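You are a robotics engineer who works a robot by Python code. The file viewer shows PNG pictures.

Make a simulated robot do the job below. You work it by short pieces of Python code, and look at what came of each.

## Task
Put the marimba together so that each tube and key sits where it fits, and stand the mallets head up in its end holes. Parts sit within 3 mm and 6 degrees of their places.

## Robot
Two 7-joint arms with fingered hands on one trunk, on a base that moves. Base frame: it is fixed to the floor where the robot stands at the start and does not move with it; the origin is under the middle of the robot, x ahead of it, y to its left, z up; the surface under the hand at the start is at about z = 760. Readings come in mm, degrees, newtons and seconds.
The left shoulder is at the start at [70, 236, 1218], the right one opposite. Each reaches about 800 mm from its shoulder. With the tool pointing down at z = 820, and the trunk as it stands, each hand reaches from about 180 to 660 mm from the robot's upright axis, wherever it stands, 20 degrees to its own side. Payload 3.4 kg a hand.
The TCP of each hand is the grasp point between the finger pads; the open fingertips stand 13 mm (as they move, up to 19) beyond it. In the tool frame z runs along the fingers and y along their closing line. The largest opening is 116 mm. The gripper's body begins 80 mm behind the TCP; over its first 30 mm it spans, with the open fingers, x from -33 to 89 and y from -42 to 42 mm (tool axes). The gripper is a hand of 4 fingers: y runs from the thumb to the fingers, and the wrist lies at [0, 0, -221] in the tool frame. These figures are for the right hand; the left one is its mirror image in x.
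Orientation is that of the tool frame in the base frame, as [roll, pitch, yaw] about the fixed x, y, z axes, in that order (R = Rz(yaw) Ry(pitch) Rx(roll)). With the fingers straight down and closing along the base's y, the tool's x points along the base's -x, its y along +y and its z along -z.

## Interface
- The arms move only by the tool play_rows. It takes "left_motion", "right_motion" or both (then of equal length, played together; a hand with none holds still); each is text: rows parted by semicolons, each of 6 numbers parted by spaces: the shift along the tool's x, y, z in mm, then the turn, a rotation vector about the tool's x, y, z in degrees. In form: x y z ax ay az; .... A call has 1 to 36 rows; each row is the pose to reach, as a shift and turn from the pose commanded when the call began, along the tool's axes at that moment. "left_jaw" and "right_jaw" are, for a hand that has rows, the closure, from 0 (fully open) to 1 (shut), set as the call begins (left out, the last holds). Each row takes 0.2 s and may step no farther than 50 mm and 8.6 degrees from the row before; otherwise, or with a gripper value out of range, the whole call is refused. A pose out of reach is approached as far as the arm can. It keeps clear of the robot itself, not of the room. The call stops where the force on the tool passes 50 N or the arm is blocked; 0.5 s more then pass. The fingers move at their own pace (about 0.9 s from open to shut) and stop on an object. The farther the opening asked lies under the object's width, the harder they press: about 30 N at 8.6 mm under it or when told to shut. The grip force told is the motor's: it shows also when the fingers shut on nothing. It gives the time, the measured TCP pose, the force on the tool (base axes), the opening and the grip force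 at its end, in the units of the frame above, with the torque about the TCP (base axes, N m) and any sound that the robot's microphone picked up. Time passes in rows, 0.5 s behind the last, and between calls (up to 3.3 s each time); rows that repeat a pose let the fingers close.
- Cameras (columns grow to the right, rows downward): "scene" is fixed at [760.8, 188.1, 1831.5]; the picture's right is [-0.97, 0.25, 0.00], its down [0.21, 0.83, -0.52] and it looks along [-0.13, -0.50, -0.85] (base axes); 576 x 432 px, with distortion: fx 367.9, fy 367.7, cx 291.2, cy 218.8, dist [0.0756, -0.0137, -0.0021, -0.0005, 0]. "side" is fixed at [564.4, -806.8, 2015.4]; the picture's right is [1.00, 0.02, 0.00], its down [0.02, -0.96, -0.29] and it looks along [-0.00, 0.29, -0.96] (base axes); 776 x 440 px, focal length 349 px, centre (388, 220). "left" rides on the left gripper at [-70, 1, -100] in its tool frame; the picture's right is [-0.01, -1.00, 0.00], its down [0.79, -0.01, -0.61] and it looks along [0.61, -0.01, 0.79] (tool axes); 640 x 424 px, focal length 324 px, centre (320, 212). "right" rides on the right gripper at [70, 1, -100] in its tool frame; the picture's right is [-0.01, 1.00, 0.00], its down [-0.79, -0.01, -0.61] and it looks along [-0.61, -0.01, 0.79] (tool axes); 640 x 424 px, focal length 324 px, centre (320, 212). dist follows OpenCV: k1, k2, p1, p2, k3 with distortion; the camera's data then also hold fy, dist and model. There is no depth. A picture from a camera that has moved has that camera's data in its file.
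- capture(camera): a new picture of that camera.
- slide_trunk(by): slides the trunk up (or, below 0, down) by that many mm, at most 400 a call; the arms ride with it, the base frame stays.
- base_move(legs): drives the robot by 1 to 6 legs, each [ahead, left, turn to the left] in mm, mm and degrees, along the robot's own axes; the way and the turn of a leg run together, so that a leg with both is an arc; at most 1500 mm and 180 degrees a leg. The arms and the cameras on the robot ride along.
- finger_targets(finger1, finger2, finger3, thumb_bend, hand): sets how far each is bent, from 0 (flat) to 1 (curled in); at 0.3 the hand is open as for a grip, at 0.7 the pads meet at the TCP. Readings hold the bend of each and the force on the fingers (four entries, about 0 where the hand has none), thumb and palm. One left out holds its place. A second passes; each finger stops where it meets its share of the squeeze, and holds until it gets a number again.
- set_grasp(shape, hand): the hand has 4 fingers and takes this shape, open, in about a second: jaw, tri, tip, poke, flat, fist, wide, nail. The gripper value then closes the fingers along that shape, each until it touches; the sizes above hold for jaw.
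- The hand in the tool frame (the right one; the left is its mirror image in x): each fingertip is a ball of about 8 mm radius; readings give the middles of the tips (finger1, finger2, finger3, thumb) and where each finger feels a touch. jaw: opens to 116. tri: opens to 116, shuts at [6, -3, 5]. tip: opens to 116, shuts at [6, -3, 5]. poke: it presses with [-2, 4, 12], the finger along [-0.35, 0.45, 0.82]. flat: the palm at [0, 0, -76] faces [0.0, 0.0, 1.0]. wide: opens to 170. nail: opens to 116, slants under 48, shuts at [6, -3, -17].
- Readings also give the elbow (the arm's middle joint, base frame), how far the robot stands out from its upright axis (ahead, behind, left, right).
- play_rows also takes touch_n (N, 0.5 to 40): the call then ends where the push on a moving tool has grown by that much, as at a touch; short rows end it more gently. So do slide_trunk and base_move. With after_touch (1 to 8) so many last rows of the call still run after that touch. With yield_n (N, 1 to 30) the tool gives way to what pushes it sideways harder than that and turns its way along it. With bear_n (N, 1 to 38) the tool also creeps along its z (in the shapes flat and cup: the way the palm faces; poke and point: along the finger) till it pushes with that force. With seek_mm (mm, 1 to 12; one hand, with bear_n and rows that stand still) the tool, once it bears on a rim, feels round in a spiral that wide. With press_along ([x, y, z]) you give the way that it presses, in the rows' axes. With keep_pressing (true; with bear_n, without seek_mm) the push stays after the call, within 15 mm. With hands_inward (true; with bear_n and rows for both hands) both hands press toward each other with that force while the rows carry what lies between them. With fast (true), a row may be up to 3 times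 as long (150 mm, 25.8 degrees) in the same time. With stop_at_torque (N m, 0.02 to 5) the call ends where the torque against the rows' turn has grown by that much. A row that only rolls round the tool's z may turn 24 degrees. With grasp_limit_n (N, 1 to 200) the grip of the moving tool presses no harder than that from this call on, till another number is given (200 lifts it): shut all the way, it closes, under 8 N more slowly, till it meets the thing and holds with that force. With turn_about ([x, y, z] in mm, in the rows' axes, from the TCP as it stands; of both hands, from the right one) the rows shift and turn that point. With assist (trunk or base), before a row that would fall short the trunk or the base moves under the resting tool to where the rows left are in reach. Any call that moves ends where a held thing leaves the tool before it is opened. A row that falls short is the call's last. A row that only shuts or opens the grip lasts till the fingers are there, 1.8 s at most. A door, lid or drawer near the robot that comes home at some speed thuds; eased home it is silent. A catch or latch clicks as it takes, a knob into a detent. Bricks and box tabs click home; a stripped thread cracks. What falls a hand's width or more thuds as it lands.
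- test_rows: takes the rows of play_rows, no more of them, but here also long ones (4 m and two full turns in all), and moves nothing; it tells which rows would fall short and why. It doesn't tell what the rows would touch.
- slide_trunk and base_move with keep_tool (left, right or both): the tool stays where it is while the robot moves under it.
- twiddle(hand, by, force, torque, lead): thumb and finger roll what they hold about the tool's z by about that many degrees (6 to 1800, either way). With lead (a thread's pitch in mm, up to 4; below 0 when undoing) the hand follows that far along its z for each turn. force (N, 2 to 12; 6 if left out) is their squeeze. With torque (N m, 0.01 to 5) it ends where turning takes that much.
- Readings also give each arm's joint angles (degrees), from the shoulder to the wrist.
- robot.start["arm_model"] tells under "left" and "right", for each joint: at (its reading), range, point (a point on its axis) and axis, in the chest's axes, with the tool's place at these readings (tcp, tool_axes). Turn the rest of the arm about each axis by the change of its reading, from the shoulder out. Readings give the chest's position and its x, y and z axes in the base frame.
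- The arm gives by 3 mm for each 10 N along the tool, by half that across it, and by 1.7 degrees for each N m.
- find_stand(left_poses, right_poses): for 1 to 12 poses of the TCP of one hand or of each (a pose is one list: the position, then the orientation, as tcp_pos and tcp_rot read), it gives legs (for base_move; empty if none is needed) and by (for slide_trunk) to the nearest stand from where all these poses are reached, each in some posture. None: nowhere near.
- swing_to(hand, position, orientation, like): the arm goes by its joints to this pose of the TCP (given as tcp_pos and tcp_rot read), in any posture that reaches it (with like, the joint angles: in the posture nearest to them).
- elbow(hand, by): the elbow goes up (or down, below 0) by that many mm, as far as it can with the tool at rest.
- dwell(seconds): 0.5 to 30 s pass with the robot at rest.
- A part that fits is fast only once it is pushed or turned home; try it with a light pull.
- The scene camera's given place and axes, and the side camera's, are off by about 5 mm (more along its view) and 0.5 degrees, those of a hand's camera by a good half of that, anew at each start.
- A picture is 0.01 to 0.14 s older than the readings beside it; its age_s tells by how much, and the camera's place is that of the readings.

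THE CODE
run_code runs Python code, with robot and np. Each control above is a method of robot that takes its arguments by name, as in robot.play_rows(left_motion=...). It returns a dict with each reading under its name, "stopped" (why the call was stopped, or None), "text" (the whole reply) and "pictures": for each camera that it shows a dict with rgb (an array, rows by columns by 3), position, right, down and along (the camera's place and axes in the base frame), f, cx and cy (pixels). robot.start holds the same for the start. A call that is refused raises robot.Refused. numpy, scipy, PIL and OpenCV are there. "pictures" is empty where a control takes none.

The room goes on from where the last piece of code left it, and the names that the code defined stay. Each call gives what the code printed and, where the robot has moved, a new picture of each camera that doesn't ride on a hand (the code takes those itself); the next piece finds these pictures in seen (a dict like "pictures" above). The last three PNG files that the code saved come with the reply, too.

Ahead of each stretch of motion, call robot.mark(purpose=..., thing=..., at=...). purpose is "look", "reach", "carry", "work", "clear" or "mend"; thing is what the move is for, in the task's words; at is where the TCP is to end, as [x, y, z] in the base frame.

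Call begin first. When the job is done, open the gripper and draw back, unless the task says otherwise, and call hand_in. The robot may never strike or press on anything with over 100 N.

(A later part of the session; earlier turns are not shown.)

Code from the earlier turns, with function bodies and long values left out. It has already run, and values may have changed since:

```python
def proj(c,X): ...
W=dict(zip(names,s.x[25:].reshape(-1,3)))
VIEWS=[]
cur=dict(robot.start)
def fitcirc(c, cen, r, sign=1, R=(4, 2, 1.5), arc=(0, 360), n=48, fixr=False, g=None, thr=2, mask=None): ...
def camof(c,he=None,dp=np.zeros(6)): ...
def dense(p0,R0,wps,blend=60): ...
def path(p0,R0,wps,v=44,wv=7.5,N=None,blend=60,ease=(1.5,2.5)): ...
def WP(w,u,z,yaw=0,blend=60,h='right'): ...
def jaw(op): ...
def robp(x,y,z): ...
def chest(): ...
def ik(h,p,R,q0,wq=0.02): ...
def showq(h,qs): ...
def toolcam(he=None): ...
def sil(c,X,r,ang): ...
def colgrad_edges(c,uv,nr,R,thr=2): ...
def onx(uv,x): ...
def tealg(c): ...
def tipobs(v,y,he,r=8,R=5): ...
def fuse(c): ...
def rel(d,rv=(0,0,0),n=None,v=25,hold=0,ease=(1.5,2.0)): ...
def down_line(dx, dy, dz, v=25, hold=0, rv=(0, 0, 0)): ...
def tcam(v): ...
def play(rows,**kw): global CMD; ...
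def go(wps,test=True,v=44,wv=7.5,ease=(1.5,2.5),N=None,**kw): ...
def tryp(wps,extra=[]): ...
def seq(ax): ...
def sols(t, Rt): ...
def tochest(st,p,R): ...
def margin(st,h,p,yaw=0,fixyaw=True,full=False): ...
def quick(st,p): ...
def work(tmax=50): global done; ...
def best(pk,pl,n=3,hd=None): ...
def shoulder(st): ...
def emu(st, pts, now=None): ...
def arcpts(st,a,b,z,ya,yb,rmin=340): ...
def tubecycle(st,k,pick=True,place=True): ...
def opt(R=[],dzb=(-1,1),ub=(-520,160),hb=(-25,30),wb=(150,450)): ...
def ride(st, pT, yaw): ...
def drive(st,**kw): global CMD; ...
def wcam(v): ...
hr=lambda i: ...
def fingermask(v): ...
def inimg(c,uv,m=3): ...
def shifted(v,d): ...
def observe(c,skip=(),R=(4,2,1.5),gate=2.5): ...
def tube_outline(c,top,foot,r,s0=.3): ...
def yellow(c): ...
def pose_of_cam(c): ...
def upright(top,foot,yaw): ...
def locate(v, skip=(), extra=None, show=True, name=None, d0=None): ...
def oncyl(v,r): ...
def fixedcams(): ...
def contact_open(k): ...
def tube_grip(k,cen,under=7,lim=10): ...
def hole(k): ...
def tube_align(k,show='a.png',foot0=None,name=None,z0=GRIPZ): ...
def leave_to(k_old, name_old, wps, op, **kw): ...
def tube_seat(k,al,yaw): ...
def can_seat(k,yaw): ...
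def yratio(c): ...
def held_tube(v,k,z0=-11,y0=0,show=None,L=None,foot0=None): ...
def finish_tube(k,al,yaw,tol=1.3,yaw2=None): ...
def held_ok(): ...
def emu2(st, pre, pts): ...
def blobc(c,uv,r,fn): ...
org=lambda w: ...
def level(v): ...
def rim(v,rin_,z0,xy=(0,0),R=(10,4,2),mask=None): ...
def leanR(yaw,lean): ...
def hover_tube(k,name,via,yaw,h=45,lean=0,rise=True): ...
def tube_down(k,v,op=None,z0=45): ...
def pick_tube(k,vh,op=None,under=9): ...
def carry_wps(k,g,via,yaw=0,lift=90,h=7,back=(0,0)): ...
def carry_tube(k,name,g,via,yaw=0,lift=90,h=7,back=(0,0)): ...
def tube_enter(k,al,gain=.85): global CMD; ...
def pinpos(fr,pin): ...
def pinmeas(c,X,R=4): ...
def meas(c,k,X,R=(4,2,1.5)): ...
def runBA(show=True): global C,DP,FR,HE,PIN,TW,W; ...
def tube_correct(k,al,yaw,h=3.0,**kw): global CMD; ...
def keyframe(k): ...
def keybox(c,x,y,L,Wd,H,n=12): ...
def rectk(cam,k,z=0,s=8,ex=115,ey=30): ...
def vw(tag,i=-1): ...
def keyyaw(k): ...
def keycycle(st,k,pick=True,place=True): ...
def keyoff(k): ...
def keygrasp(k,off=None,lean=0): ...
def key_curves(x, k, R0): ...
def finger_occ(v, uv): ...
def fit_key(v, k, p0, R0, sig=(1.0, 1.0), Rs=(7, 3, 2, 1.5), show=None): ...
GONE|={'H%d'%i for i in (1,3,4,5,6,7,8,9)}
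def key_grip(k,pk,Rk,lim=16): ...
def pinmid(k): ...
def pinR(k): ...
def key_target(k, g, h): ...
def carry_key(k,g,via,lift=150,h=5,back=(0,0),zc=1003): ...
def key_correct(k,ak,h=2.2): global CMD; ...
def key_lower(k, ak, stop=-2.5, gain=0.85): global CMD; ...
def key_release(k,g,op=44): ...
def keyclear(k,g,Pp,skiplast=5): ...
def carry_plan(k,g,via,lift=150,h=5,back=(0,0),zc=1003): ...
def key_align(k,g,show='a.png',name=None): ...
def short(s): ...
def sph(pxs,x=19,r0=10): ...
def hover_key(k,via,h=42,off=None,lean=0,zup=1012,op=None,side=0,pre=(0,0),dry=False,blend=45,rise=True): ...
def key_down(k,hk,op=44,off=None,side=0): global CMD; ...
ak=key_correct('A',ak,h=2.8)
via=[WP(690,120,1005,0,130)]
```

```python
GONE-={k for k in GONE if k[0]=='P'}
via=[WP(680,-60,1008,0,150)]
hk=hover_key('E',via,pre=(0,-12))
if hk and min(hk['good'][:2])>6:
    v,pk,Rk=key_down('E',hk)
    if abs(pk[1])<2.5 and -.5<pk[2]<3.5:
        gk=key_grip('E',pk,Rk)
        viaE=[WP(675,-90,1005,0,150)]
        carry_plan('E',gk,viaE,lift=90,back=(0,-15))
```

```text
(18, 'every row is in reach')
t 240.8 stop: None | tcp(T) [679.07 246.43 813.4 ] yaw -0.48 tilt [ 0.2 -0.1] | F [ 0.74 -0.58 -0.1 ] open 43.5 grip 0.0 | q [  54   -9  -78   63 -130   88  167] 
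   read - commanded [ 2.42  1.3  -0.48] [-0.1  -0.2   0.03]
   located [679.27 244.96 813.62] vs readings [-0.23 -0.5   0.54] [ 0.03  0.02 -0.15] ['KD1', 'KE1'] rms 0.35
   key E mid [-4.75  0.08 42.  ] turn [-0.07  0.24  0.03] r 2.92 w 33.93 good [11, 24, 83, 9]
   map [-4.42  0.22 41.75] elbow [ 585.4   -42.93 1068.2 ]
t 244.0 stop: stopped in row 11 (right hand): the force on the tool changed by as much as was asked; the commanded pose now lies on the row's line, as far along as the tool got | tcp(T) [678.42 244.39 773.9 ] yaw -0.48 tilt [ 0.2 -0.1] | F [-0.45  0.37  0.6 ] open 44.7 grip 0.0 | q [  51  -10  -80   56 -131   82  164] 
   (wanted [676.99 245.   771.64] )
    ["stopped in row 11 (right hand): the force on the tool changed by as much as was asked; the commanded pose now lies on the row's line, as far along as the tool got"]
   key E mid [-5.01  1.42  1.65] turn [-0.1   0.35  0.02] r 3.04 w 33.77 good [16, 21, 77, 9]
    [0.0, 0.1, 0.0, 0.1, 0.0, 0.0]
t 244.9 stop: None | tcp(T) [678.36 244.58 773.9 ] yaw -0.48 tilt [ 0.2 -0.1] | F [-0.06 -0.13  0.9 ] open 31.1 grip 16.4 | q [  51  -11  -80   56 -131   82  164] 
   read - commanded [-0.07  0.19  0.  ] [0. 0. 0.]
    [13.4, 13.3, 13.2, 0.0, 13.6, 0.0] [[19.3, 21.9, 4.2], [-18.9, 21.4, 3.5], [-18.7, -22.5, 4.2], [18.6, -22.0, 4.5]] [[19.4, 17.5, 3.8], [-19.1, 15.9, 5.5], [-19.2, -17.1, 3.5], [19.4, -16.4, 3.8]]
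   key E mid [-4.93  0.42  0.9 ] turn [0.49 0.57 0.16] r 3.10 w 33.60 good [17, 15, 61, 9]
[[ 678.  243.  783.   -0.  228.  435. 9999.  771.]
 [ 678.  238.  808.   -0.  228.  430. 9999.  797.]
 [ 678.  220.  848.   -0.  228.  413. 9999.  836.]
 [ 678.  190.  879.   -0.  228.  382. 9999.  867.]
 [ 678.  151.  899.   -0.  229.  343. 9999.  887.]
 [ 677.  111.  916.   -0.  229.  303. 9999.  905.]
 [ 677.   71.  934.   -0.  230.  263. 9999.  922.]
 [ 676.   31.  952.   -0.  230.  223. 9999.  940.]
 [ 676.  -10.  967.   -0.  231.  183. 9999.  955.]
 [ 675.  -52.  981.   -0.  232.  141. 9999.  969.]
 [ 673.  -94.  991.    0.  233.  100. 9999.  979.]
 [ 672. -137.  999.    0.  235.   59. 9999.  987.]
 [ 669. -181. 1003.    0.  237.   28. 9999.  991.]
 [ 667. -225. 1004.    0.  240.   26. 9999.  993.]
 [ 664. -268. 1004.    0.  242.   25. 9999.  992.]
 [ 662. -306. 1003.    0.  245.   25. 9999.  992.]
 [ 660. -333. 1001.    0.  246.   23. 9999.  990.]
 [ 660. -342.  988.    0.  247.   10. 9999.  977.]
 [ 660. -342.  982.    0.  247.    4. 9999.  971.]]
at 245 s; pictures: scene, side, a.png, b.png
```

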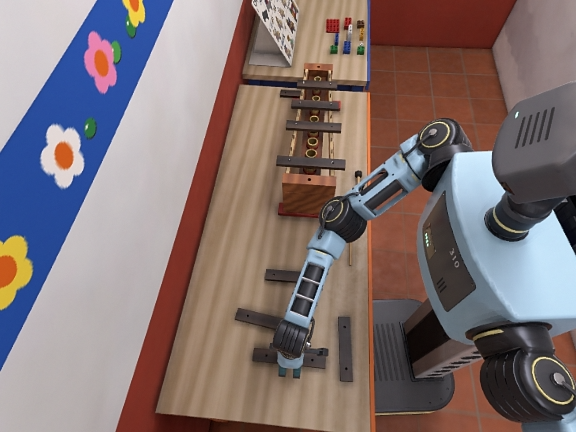

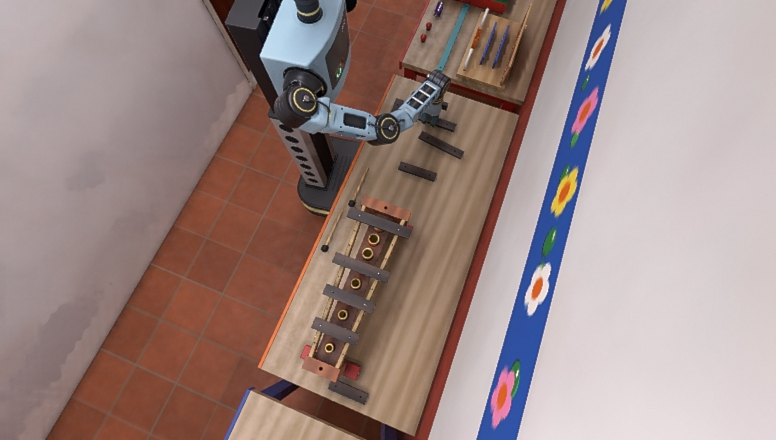

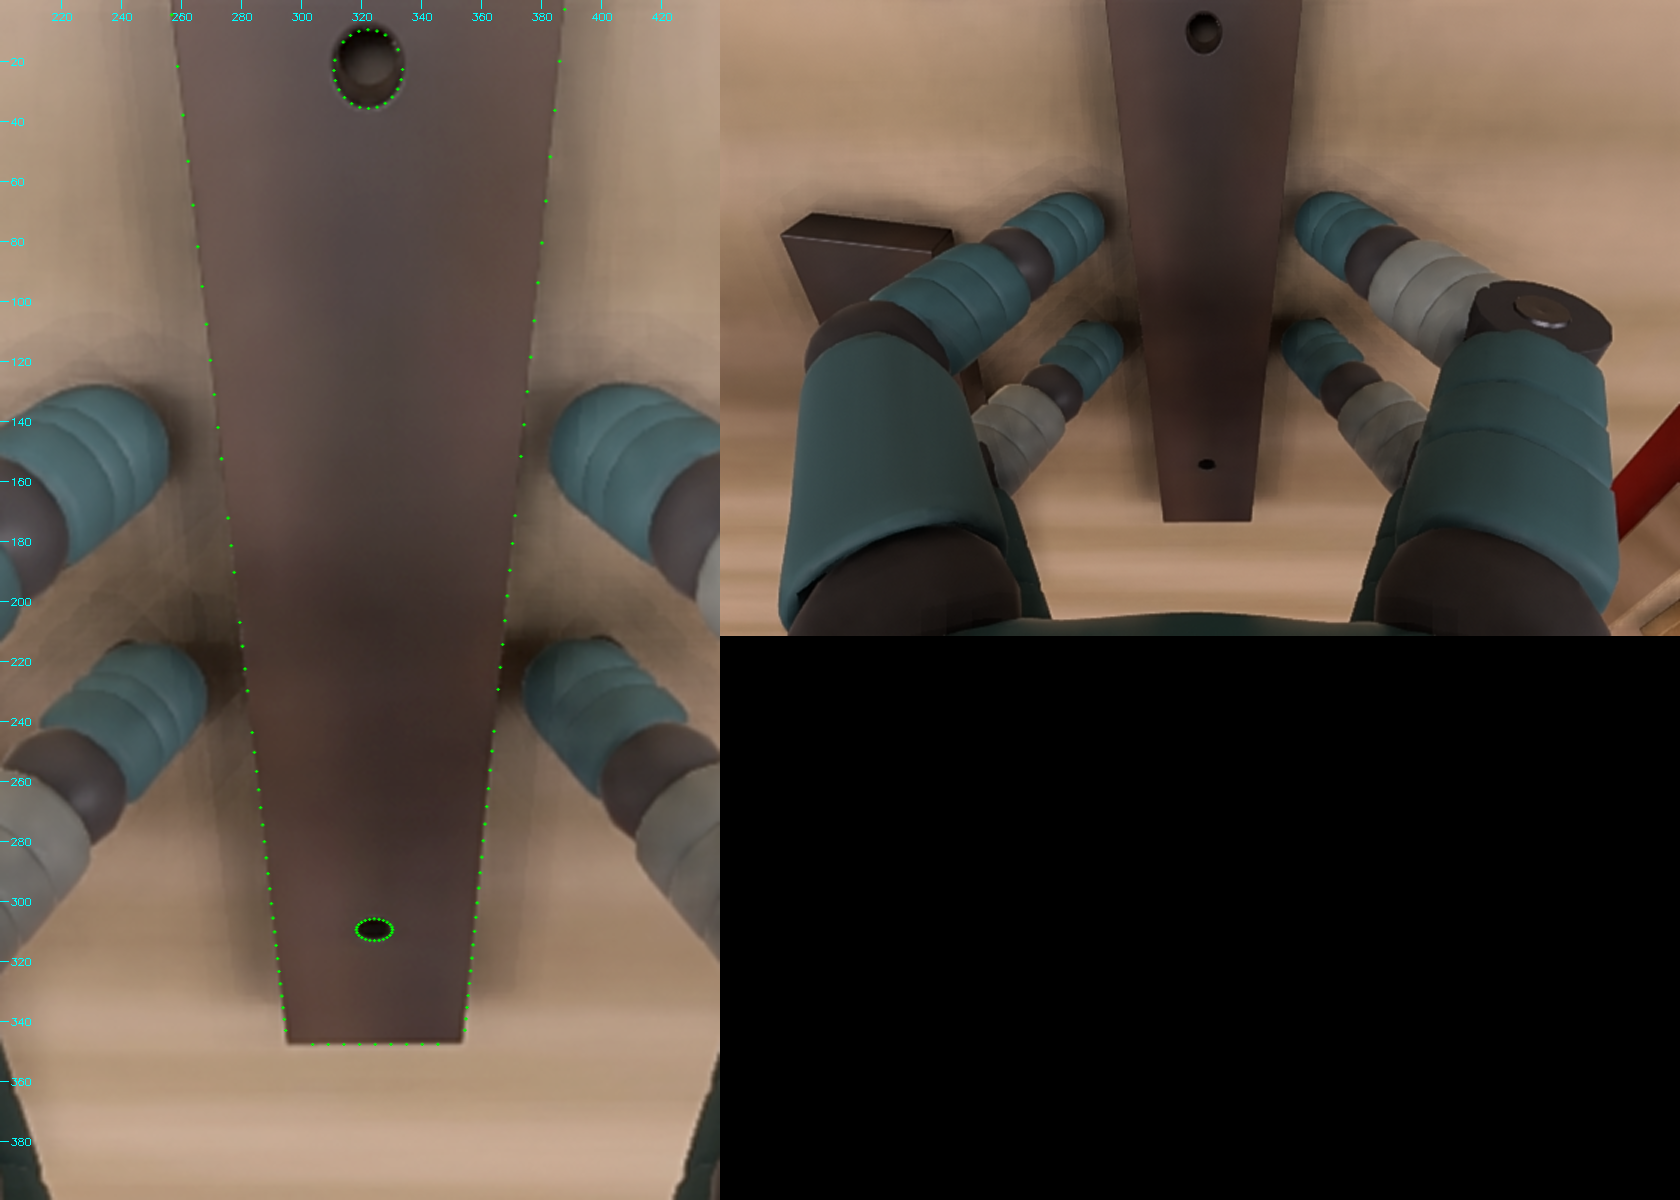

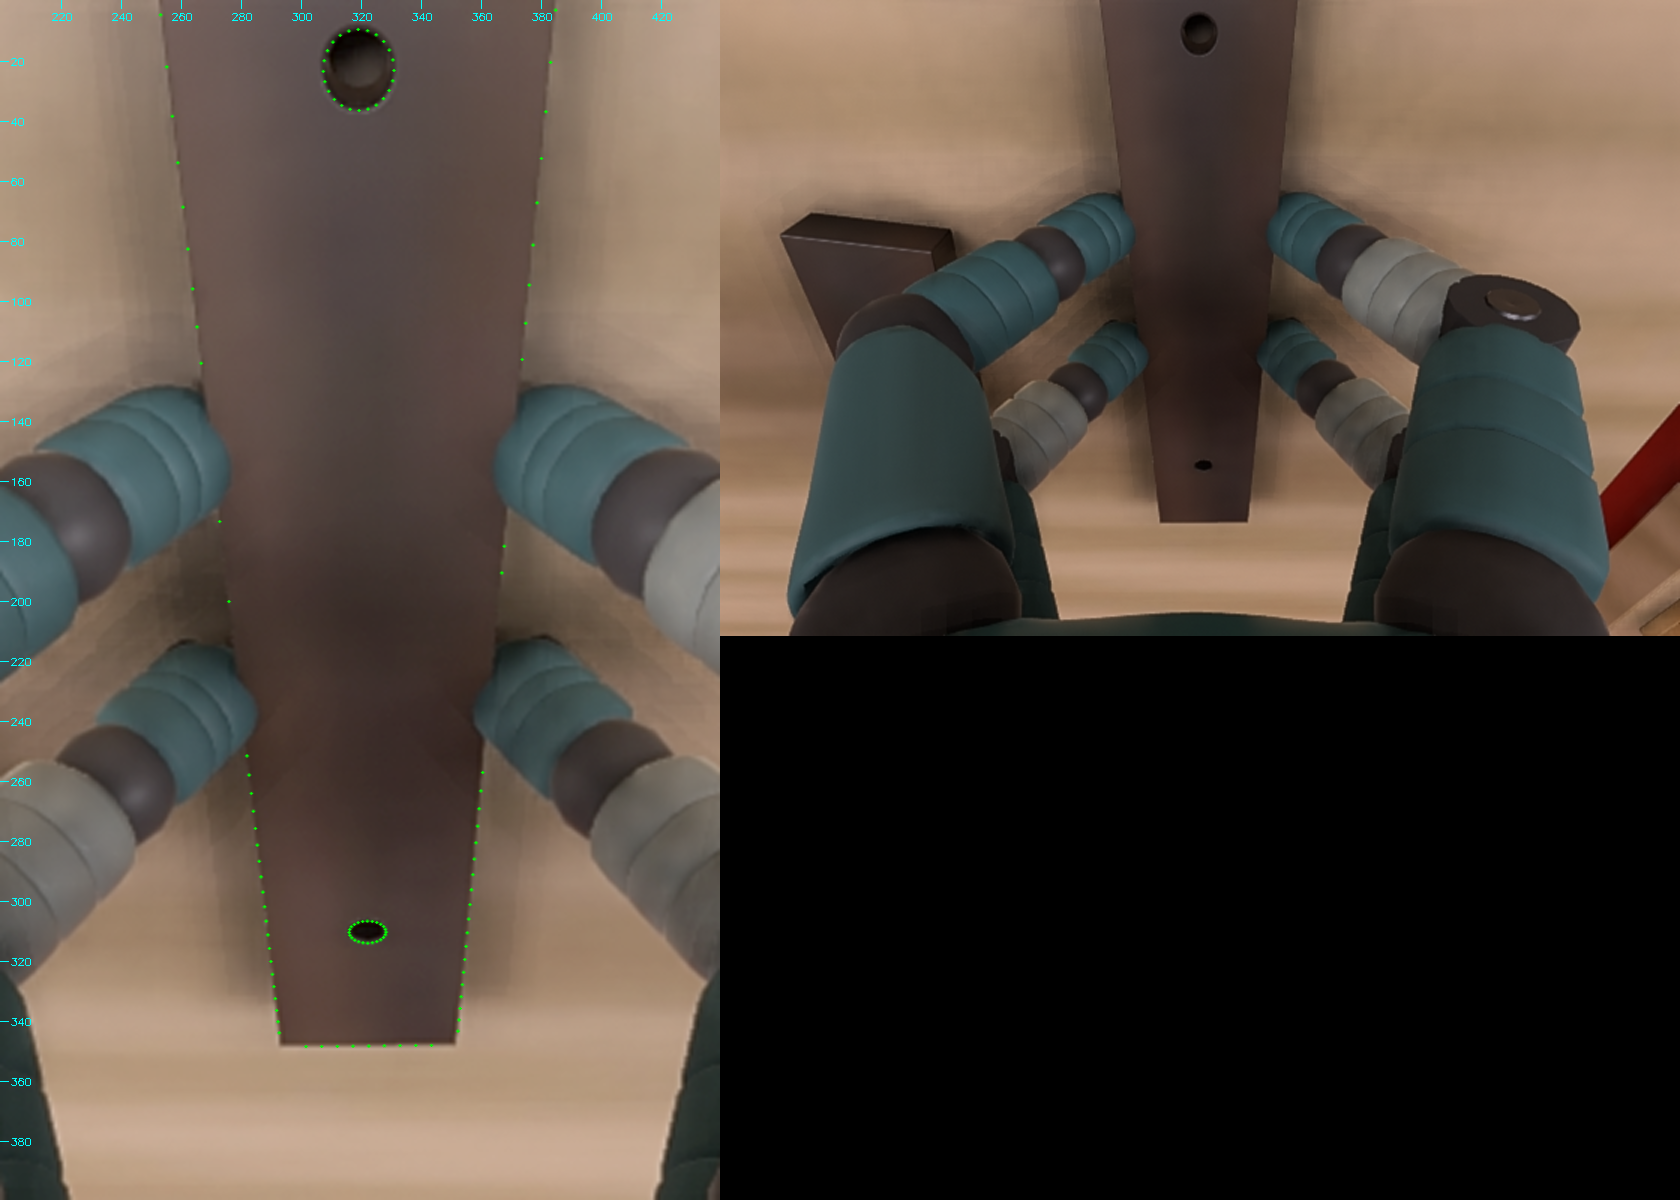

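```python
ak=carry_key('E',gk,viaE,lift=90,back=(0,-15))
```

```text
(20, 'every row is in reach')
t 249.2 stop: None | tcp(T) [ 654.16 -342.71  980.3 ] yaw 0.02 tilt [0.5 0.8] | F [ 0.62 -0.84  1.9 ] open 31.0 grip 15.8 | q [ 43 112 -57 119 -80  71 107] 
   read - commanded [-5.71 -0.26 -1.82] [ 0.31  0.07 -0.15]
   key E mid [-4.83  0.63  0.28] turn [0.37 1.05 0.25] r 3.25 w 33.21 good [24, 8, 52, 9]
   holes moved by px [1.16 0.22 0.22 0.02]
   located [ 654.87 -342.88  980.19] vs readings [ 0.59 -0.09  0.29] [-0.06 -0.06  0.1 ] ['E1', 'PN1', 'PN3', 'PF5'] rms 0.07
   hole - pin tip: near [-5.08 -0.32  3.51] far [-5.08 -0.29  2.97] fingers [14.2, 13.7, 13.8, 0.0, 14.6, 0.0]
at 249 s; pictures: scene, side, a.png
```

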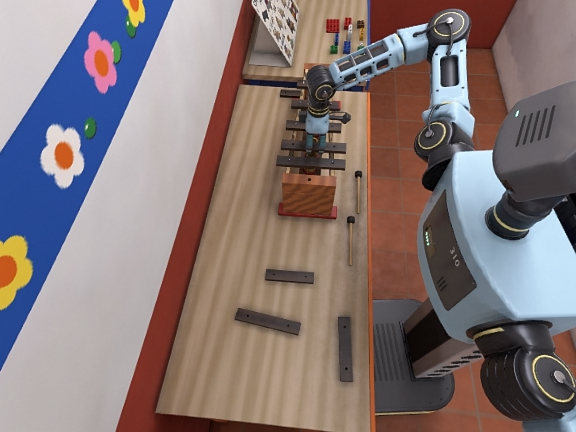

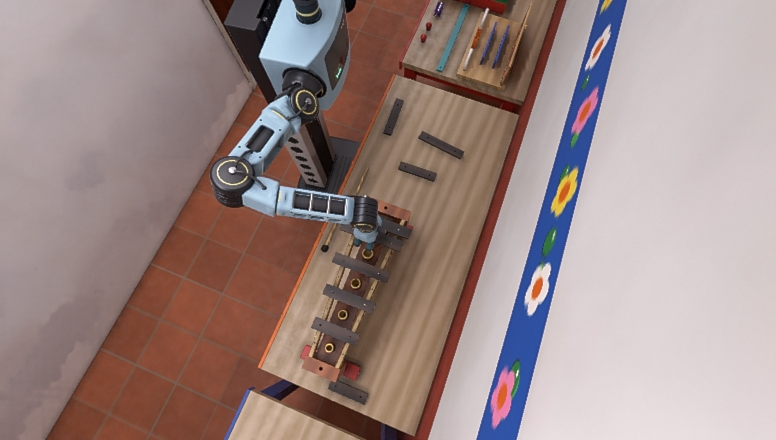

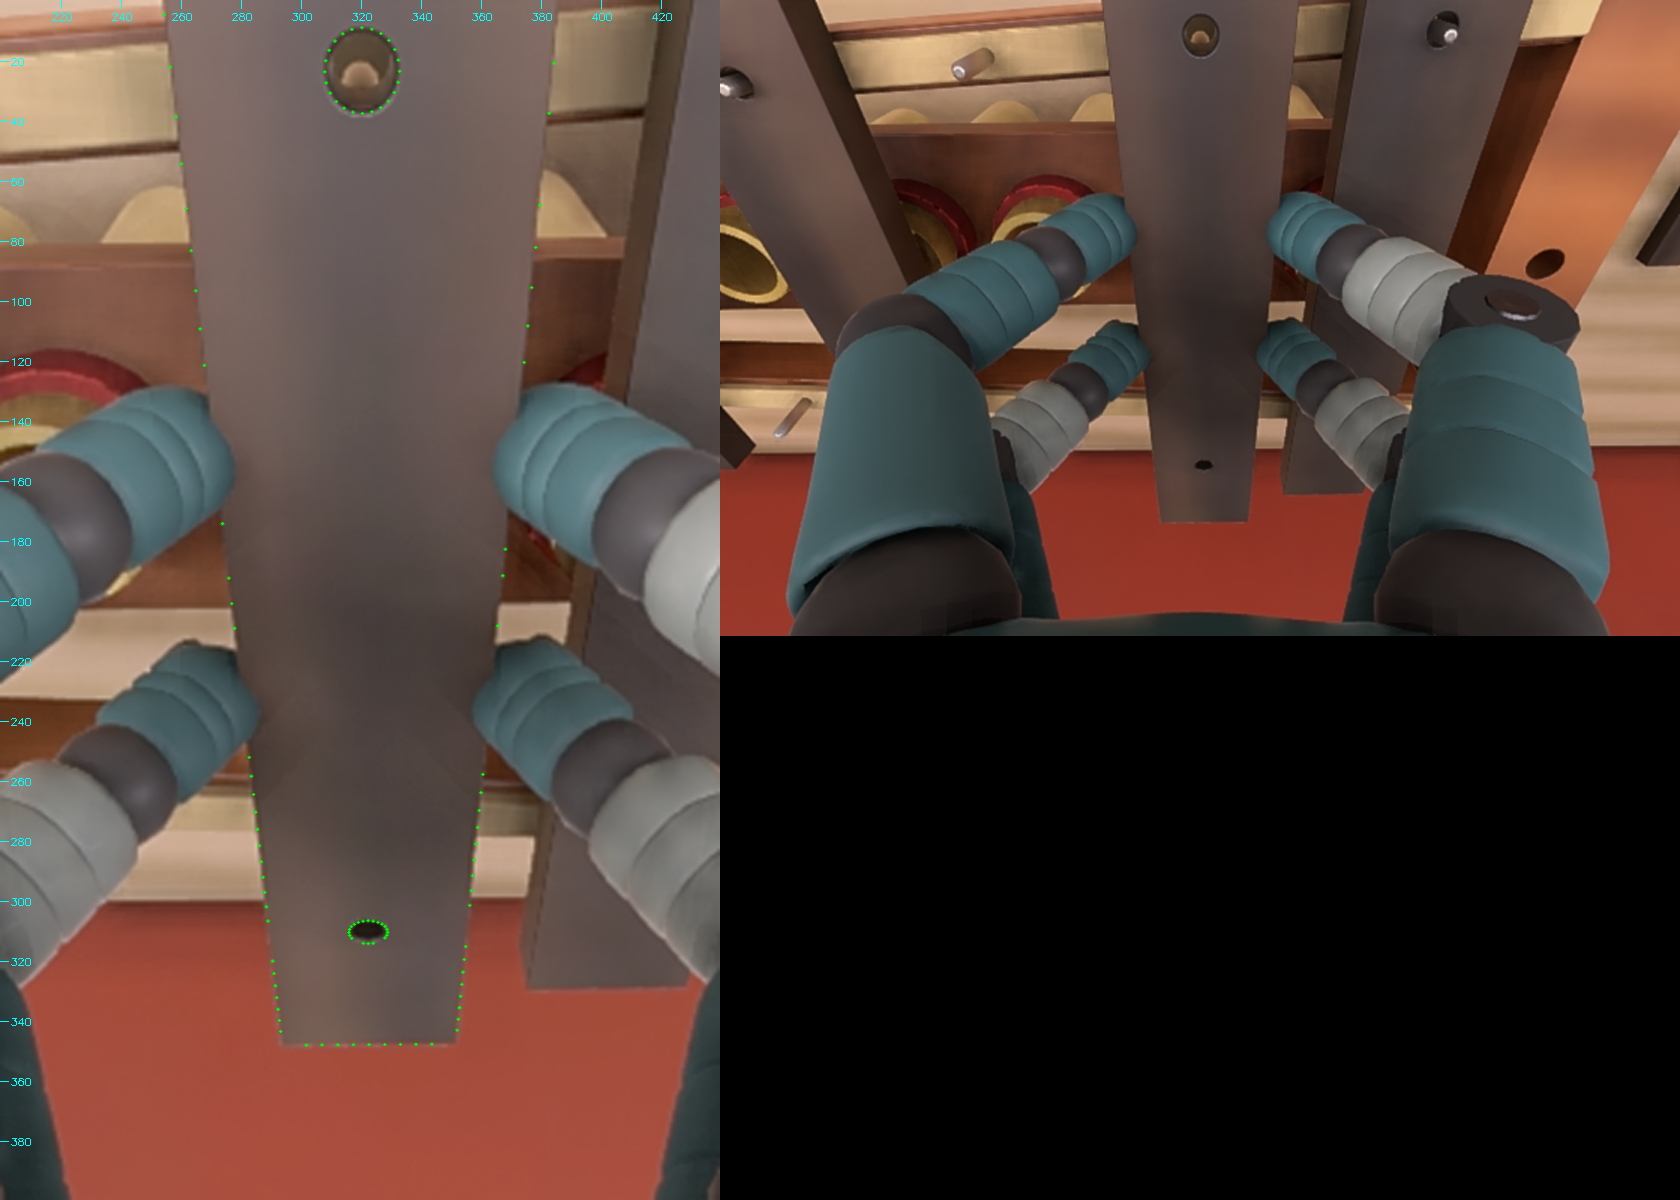

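```python
ak=key_correct('E',ak,h=3.2)
```

```text
t 250.9 stop: None | tcp(T) [ 660.78 -340.44  979.8 ] yaw 0.12 tilt [0.6 0.3] | F [ 0.42 -0.59 -1.3 ] open 31.3 grip 16.1 | q [ 42 111 -56 119 -81  72 109] 
   read - commanded [ 0.89  2.08 -0.32] [-0.16  0.12 -0.07]
   key E mid [-4.86  0.62  0.66] turn [0.39 1.22 0.25] r 3.26 w 33.28 good [24, 10, 59, 9]
   holes moved by px [ 1.13  0.27  0.2  -0.89]
   located [ 659.93 -341.31  979.88] vs readings [-0.24 -0.4  -0.06] [-0.04 -0.    0.03] ['E1', 'PN3', 'PF5'] rms 0.03
   hole - pin tip: near [-0.01  1.15  3.13] far [-0.01  1.19  2.51] fingers [14.1, 13.8, 13.9, 0.0, 14.1, 0.0]
at 251 s; pictures: scene, side, a.png
```

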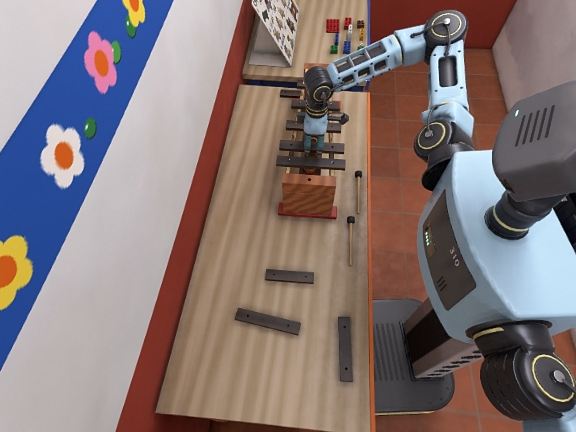

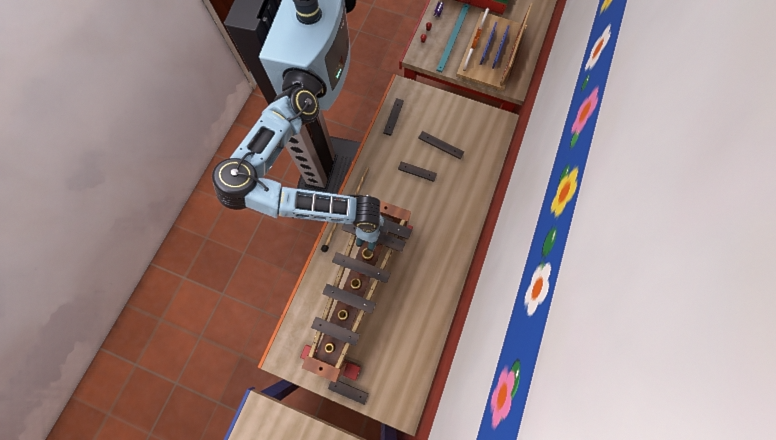

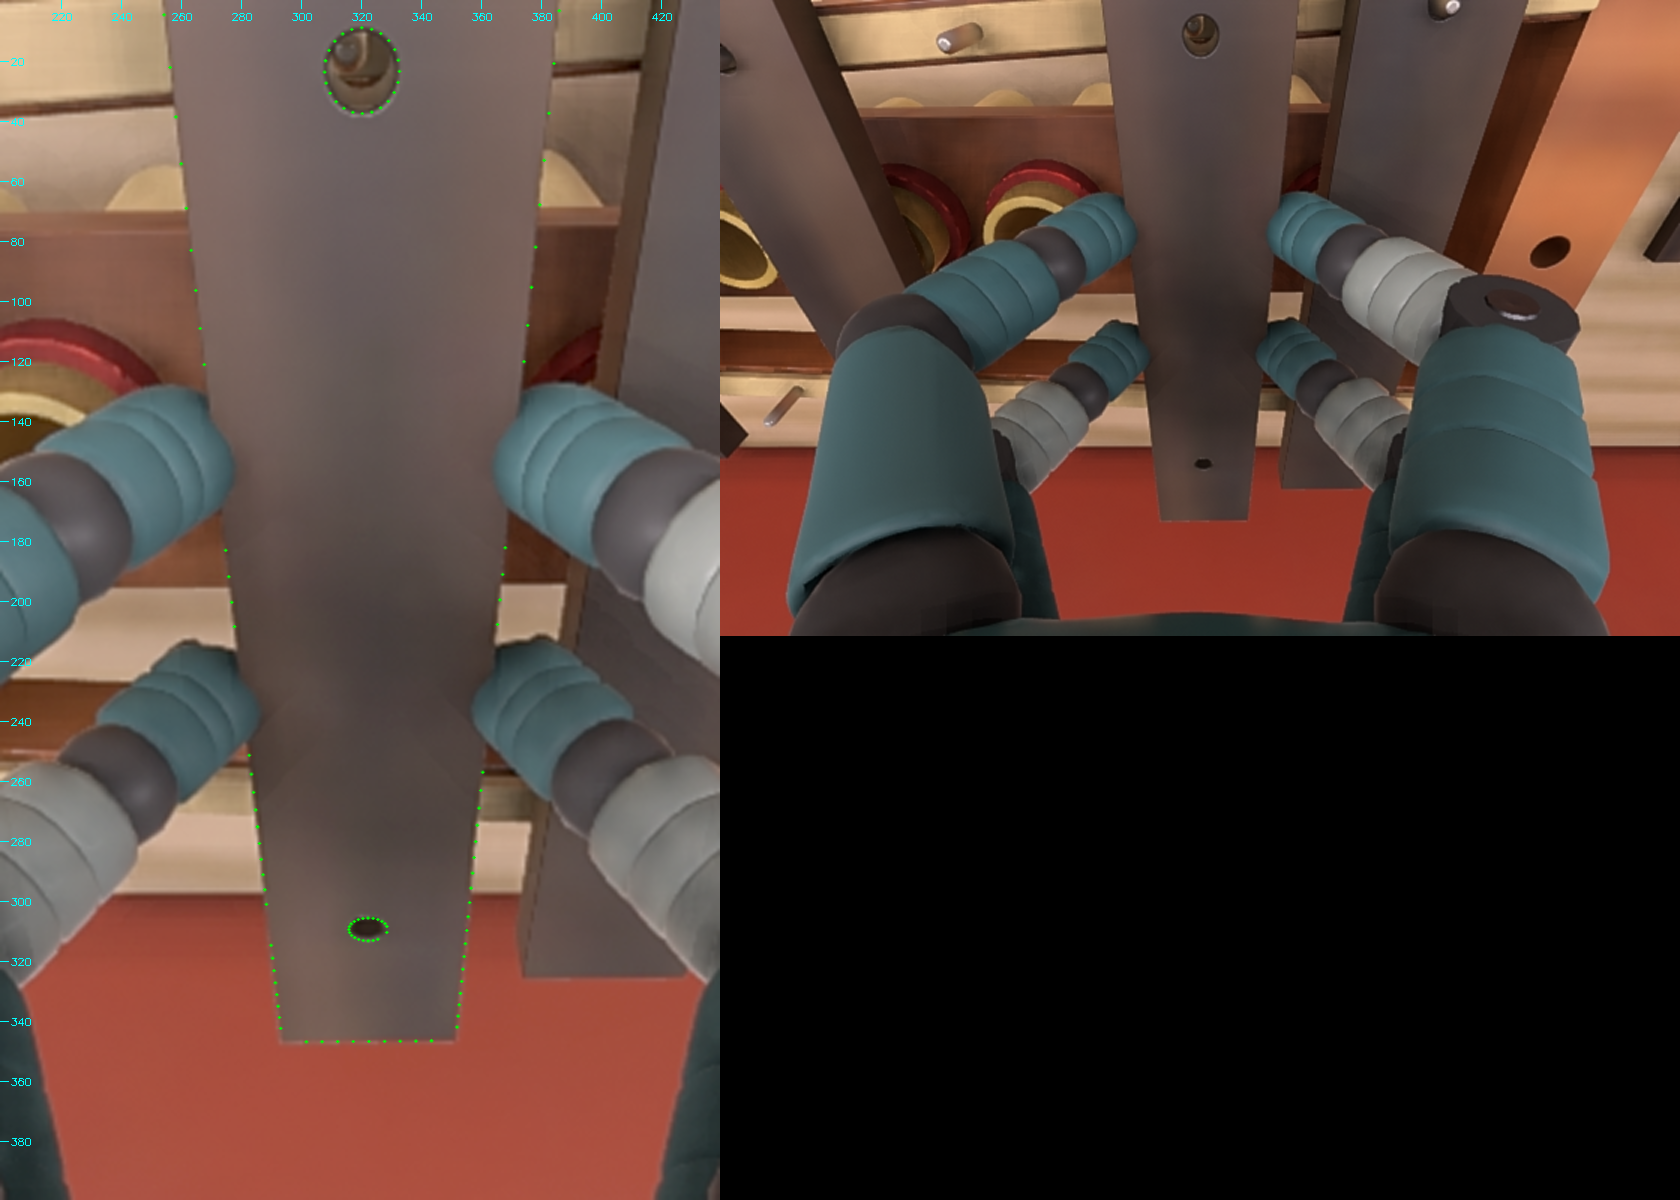

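```python
e=key_lower('E',ak,stop=12,gain=.9); print(cur['right_finger forces'],cur['right_fingertips'])
```

```text
t 252.2 stop: None | tcp(T) [ 660.21 -341.5   969.9 ] yaw 0.12 tilt [0.9 0.3] | F [-0.5  -0.07 -1.5 ] open 30.9 grip 16.0 | q [ 43 111 -58 119 -82  71 109] 
   read - commanded [ 0.31  0.9  -0.16] [-0.14 -0.16 -0.08]
   key E mid [-5.    0.43  1.73] turn [0.14 0.73 0.18] r 3.30 w 33.68 good [24, 10, 52, 7]
   located [ 660.8  -341.73  969.3 ] vs readings [ 0.39 -0.28  0.23] [ 0.03  0.01 -0.04] ['E1', 'PN3', 'PF5'] rms 0.03
   hole - pin tip [ 1.03  0.75 -8.76] [ 1.03  0.77 -8.51] moment [0.01, 0.03, 0.0]
[13.8, 14.1, 14.7, 0.0, 13.2, 0.0] [[19.3, 21.9, 4.2], [-18.9, 21.4, 3.5], [-18.7, -22.5, 4.2], [18.6, -22.0, 4.5]]
at 252 s; pictures: scene, side, a.png
```

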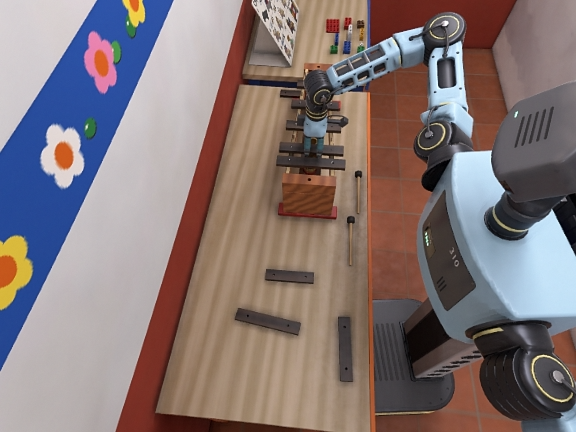

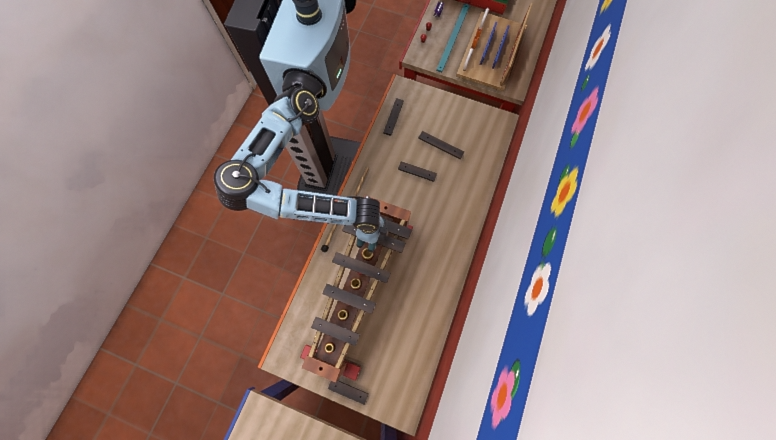

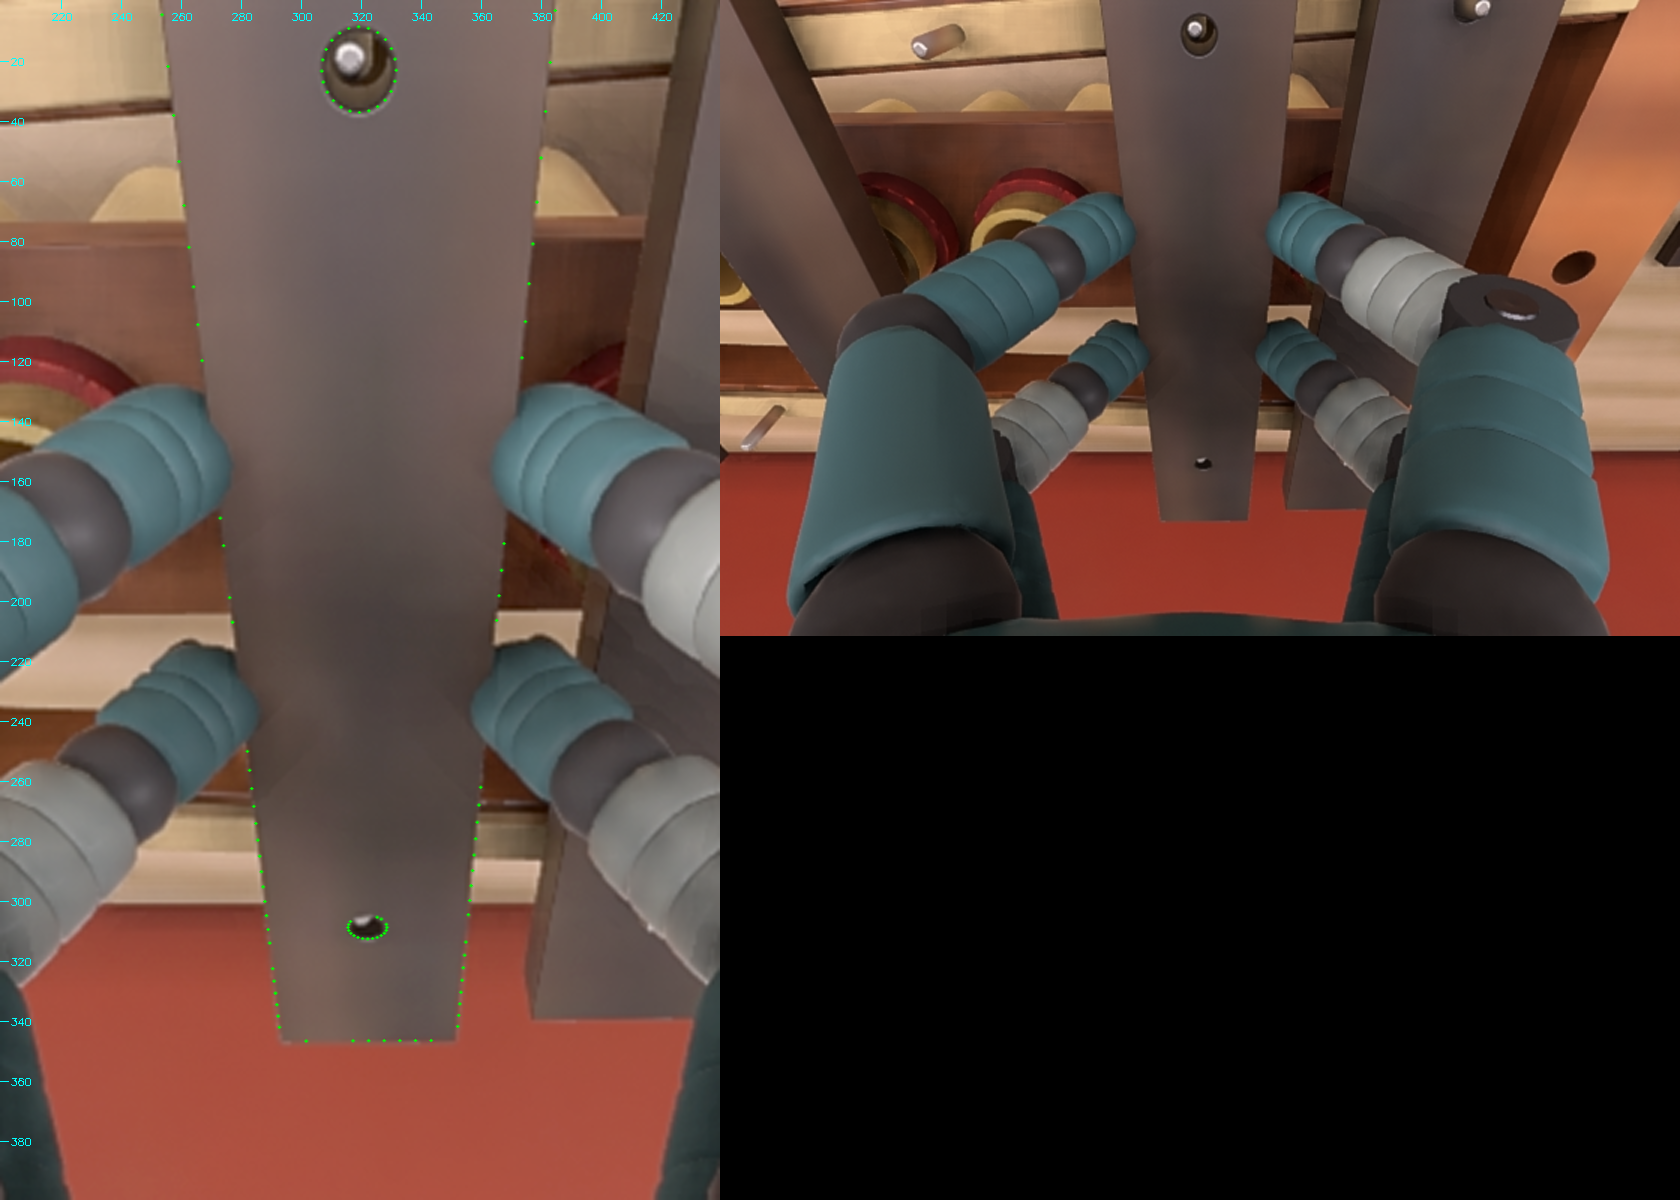

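```python
def key_drop(k,ak,e,op=37.5):
    d=14.2+e[:,2].mean(); g=dict(pk=ak['pk']+[0,0,d+.5],Rk=ak['Rk'])
    out=key_release(k,g,op=op); print(cur['right_fingertips']); return out
v,c_=key_drop('E',ak,e)
```

```text
t 253.3 stop: None | tcp(T) [ 661.63 -341.62  970.  ] yaw 0.12 tilt [0.9 0.3] | F [-0.24 -0.51  0.5 ] open 36.5 grip 0.0 | q [ 43 111 -58 118 -82  71 109] 
   read - commanded [0.84 0.11 0.7 ] [-0.   -0.06 -0.07]
   key E mid [-3.65  0.29  7.81] turn [0.13 1.02 0.4 ] r 3.35 w 33.71 good [19, 9, 60, 9]
   located [ 661.65 -341.77  969.51] vs readings [-0.18  0.64  0.16] [-0.1  -0.03 -0.01] ['E1', 'PF1', 'PN3', 'PF5'] rms 0.13
   released: hole - pin tip [  0.58   0.85 -14.32] [  0.58   0.33 -14.72] [0.2, 0.2, 0.0, 0.1, 0.0, 0.1]
[[18.5, 25.6, 3.8], [-19.0, 25.5, 5.1], [-19.2, -24.2, 3.8], [18.9, -26.4, 4.6]]
at 253 s; pictures: scene, side, a.png
```

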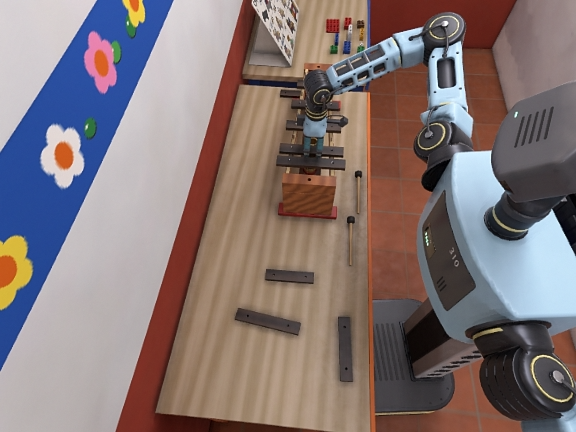

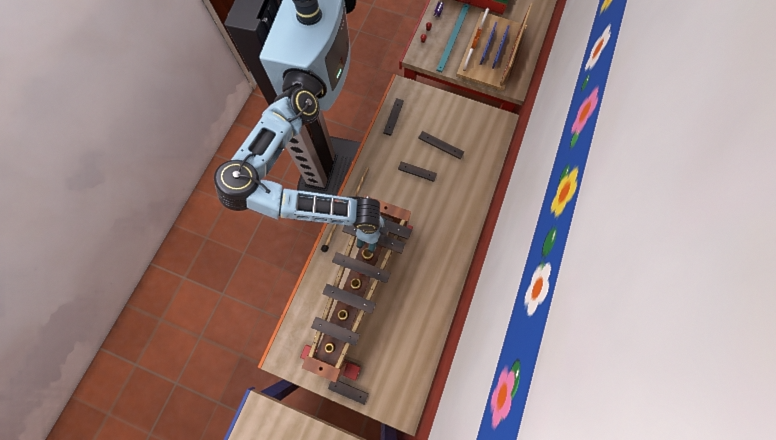

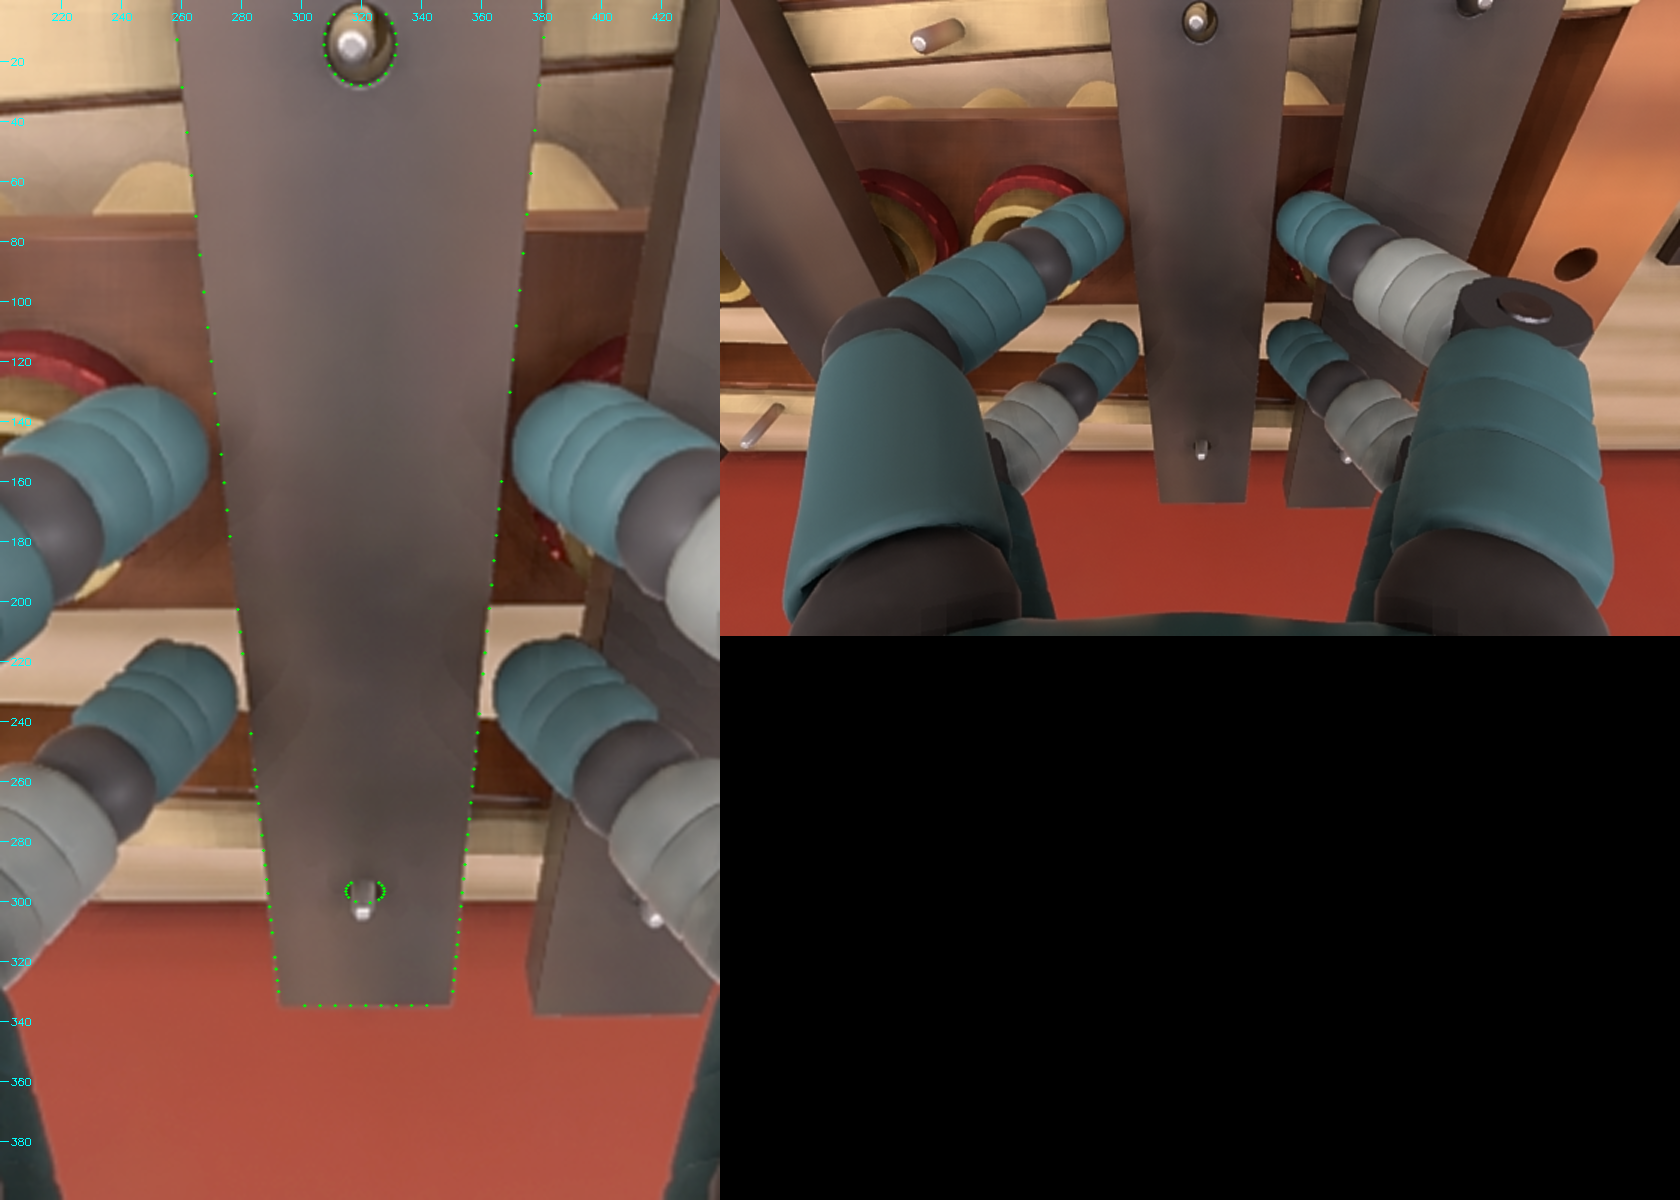

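```python
def fetch_key(k,via,viaC,pre=(0,-10),lift=90,back=(0,-15),**kw):
    global hk,gk,pk,Rk,v
    gk=None; hk=hover_key(k,via,pre=pre,**kw)
    if hk and min(hk['good'][:2])>6:
        v,pk,Rk=key_down(k,hk)
        if abs(pk[1])<2.6 and -.5<pk[2]<3.5:
            gk=key_grip(k,pk,Rk); carry_plan(k,gk,viaC,lift=lift,back=back)
viaD=[WP(695,-110,1005,-3,130)]
fetch_key('D',[WP(705,-100,1010,-3,130)],viaD,pre=(-3,-12),lift=100,back=(-3,-12),zup=1015,blend=38)
```

```text
(17, 'every row is in reach')
t 257.9 stop: None | tcp(T) [753.92 151.41 815.1 ] yaw -8.98 tilt [-0.18  0.13] | F [-0.03  0.09  0.3 ] open 38.8 grip 0.1 | q [  54    6  -72   69 -128   88  164] 
   read - commanded [3.63 0.86 1.2 ] [ 0.13  0.18 -0.14]
   located [753.85 150.44 815.61] vs readings [ 0.49 -0.01  0.45] [-0.   -0.01  0.  ] ['KD1'] rms 0.04
   key D mid [-1.1  -0.52 43.74] turn [ 0.11 -0.12 -0.11] r 2.85 w 33.90 good [10, 24, 83, 9]
   map [-0.98 -0.52 43.71] elbow [ 606.45 -114.42 1066.  ]
t 260.9 stop: stopped in row 11 (right hand): the force on the tool changed by as much as was asked; the commanded pose now lies on the row's line, as far along as the tool got | tcp(T) [749.82 150.69 773.6 ] yaw -8.98 tilt [0.31 0.05] | F [ 0.2  -0.25  0.6 ] open 43.4 grip 0.0 | q [  51    5  -74   63 -130   82  162] 
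   (wanted [750.4  150.54 771.87] )
    ["stopped in row 11 (right hand): the force on the tool changed by as much as was asked; the commanded pose now lies on the row's line, as far along as the tool got"]
   key D mid [-4.05  1.03  1.74] turn [ 0.1   0.43 -0.09] r 3.11 w 33.67 good [21, 16, 78, 9]
    [0.5, 0.1, 0.0, 0.0, 0.7, 0.0]
t 261.9 stop: None | tcp(T) [749.75 150.87 772.9 ] yaw -8.98 tilt [0.31 0.05] | F [-0.15 -0.16  0.2 ] open 32.5 grip 15.7 | q [  51    5  -74   63 -130   82  162] 
   read - commanded [-0.07  0.19 -0.7 ] [0. 0. 0.]
    [14.0, 13.1, 12.8, 0.0, 13.8, 0.0] [[19.3, 21.4, 4.2], [-20.2, 22.4, 3.6], [-18.8, -21.7, 4.0], [18.2, -21.9, 4.8]] [[18.8, 17.0, 4.3], [-19.2, 17.0, 3.6], [-19.1, -16.8, 4.4], [18.7, -16.5, 4.2]]
   key D mid [-4.04  0.04  0.44] turn [ 0.2   0.58 -0.07] r 3.18 w 33.54 good [21, 12, 60, 9]
[[ 750.  150.  782.   -9.  161.  335. 9999.  771.]
 [ 749.  147.  807.   -9.  162.  332. 9999.  796.]
 [ 746.  135.  848.   -9.  165.  320. 9999.  837.]
 [ 741.  111.  882.   -9.  170.  296. 9999.  871.]
 [ 734.   77.  906.   -8.  177.  263. 9999.  895.]
 [ 726.   40.  925.   -7.  185.  227. 9999.  914.]
 [ 719.    4.  945.   -6.  193.  191. 9999.  934.]
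 [ 711.  -34.  963.   -5.  200.  154. 9999.  952.]
 [ 704.  -73.  978.   -4.  208.  115. 9999.  967.]
 [ 697. -113.  990.   -3.  215.   77. 9999.  978.]
 [ 691. -154.  998.   -3.  221.   41. 9999.  986.]
 [ 685. -195. 1003.   -2.  227.   25. 9999.  991.]
 [ 680. -237. 1004.   -2.  232.   26. 9999.  993.]
 [ 674. -279. 1004.   -1.  238.   26. 9999.  993.]
 [ 669. -321. 1004.   -1.  243.   26. 9999.  993.]
 [ 665. -358. 1003.   -0.  247.   26. 9999.  993.]
 [ 662. -384. 1000.   -0.  251.   23. 9999.  990.]
 [ 661. -392.  987.   -0.  252.   10. 9999.  977.]
 [ 661. -392.  982.   -0.  252.    4. 9999.  971.]]
at 262 s; pictures: scene, side, a.png, b.png
```

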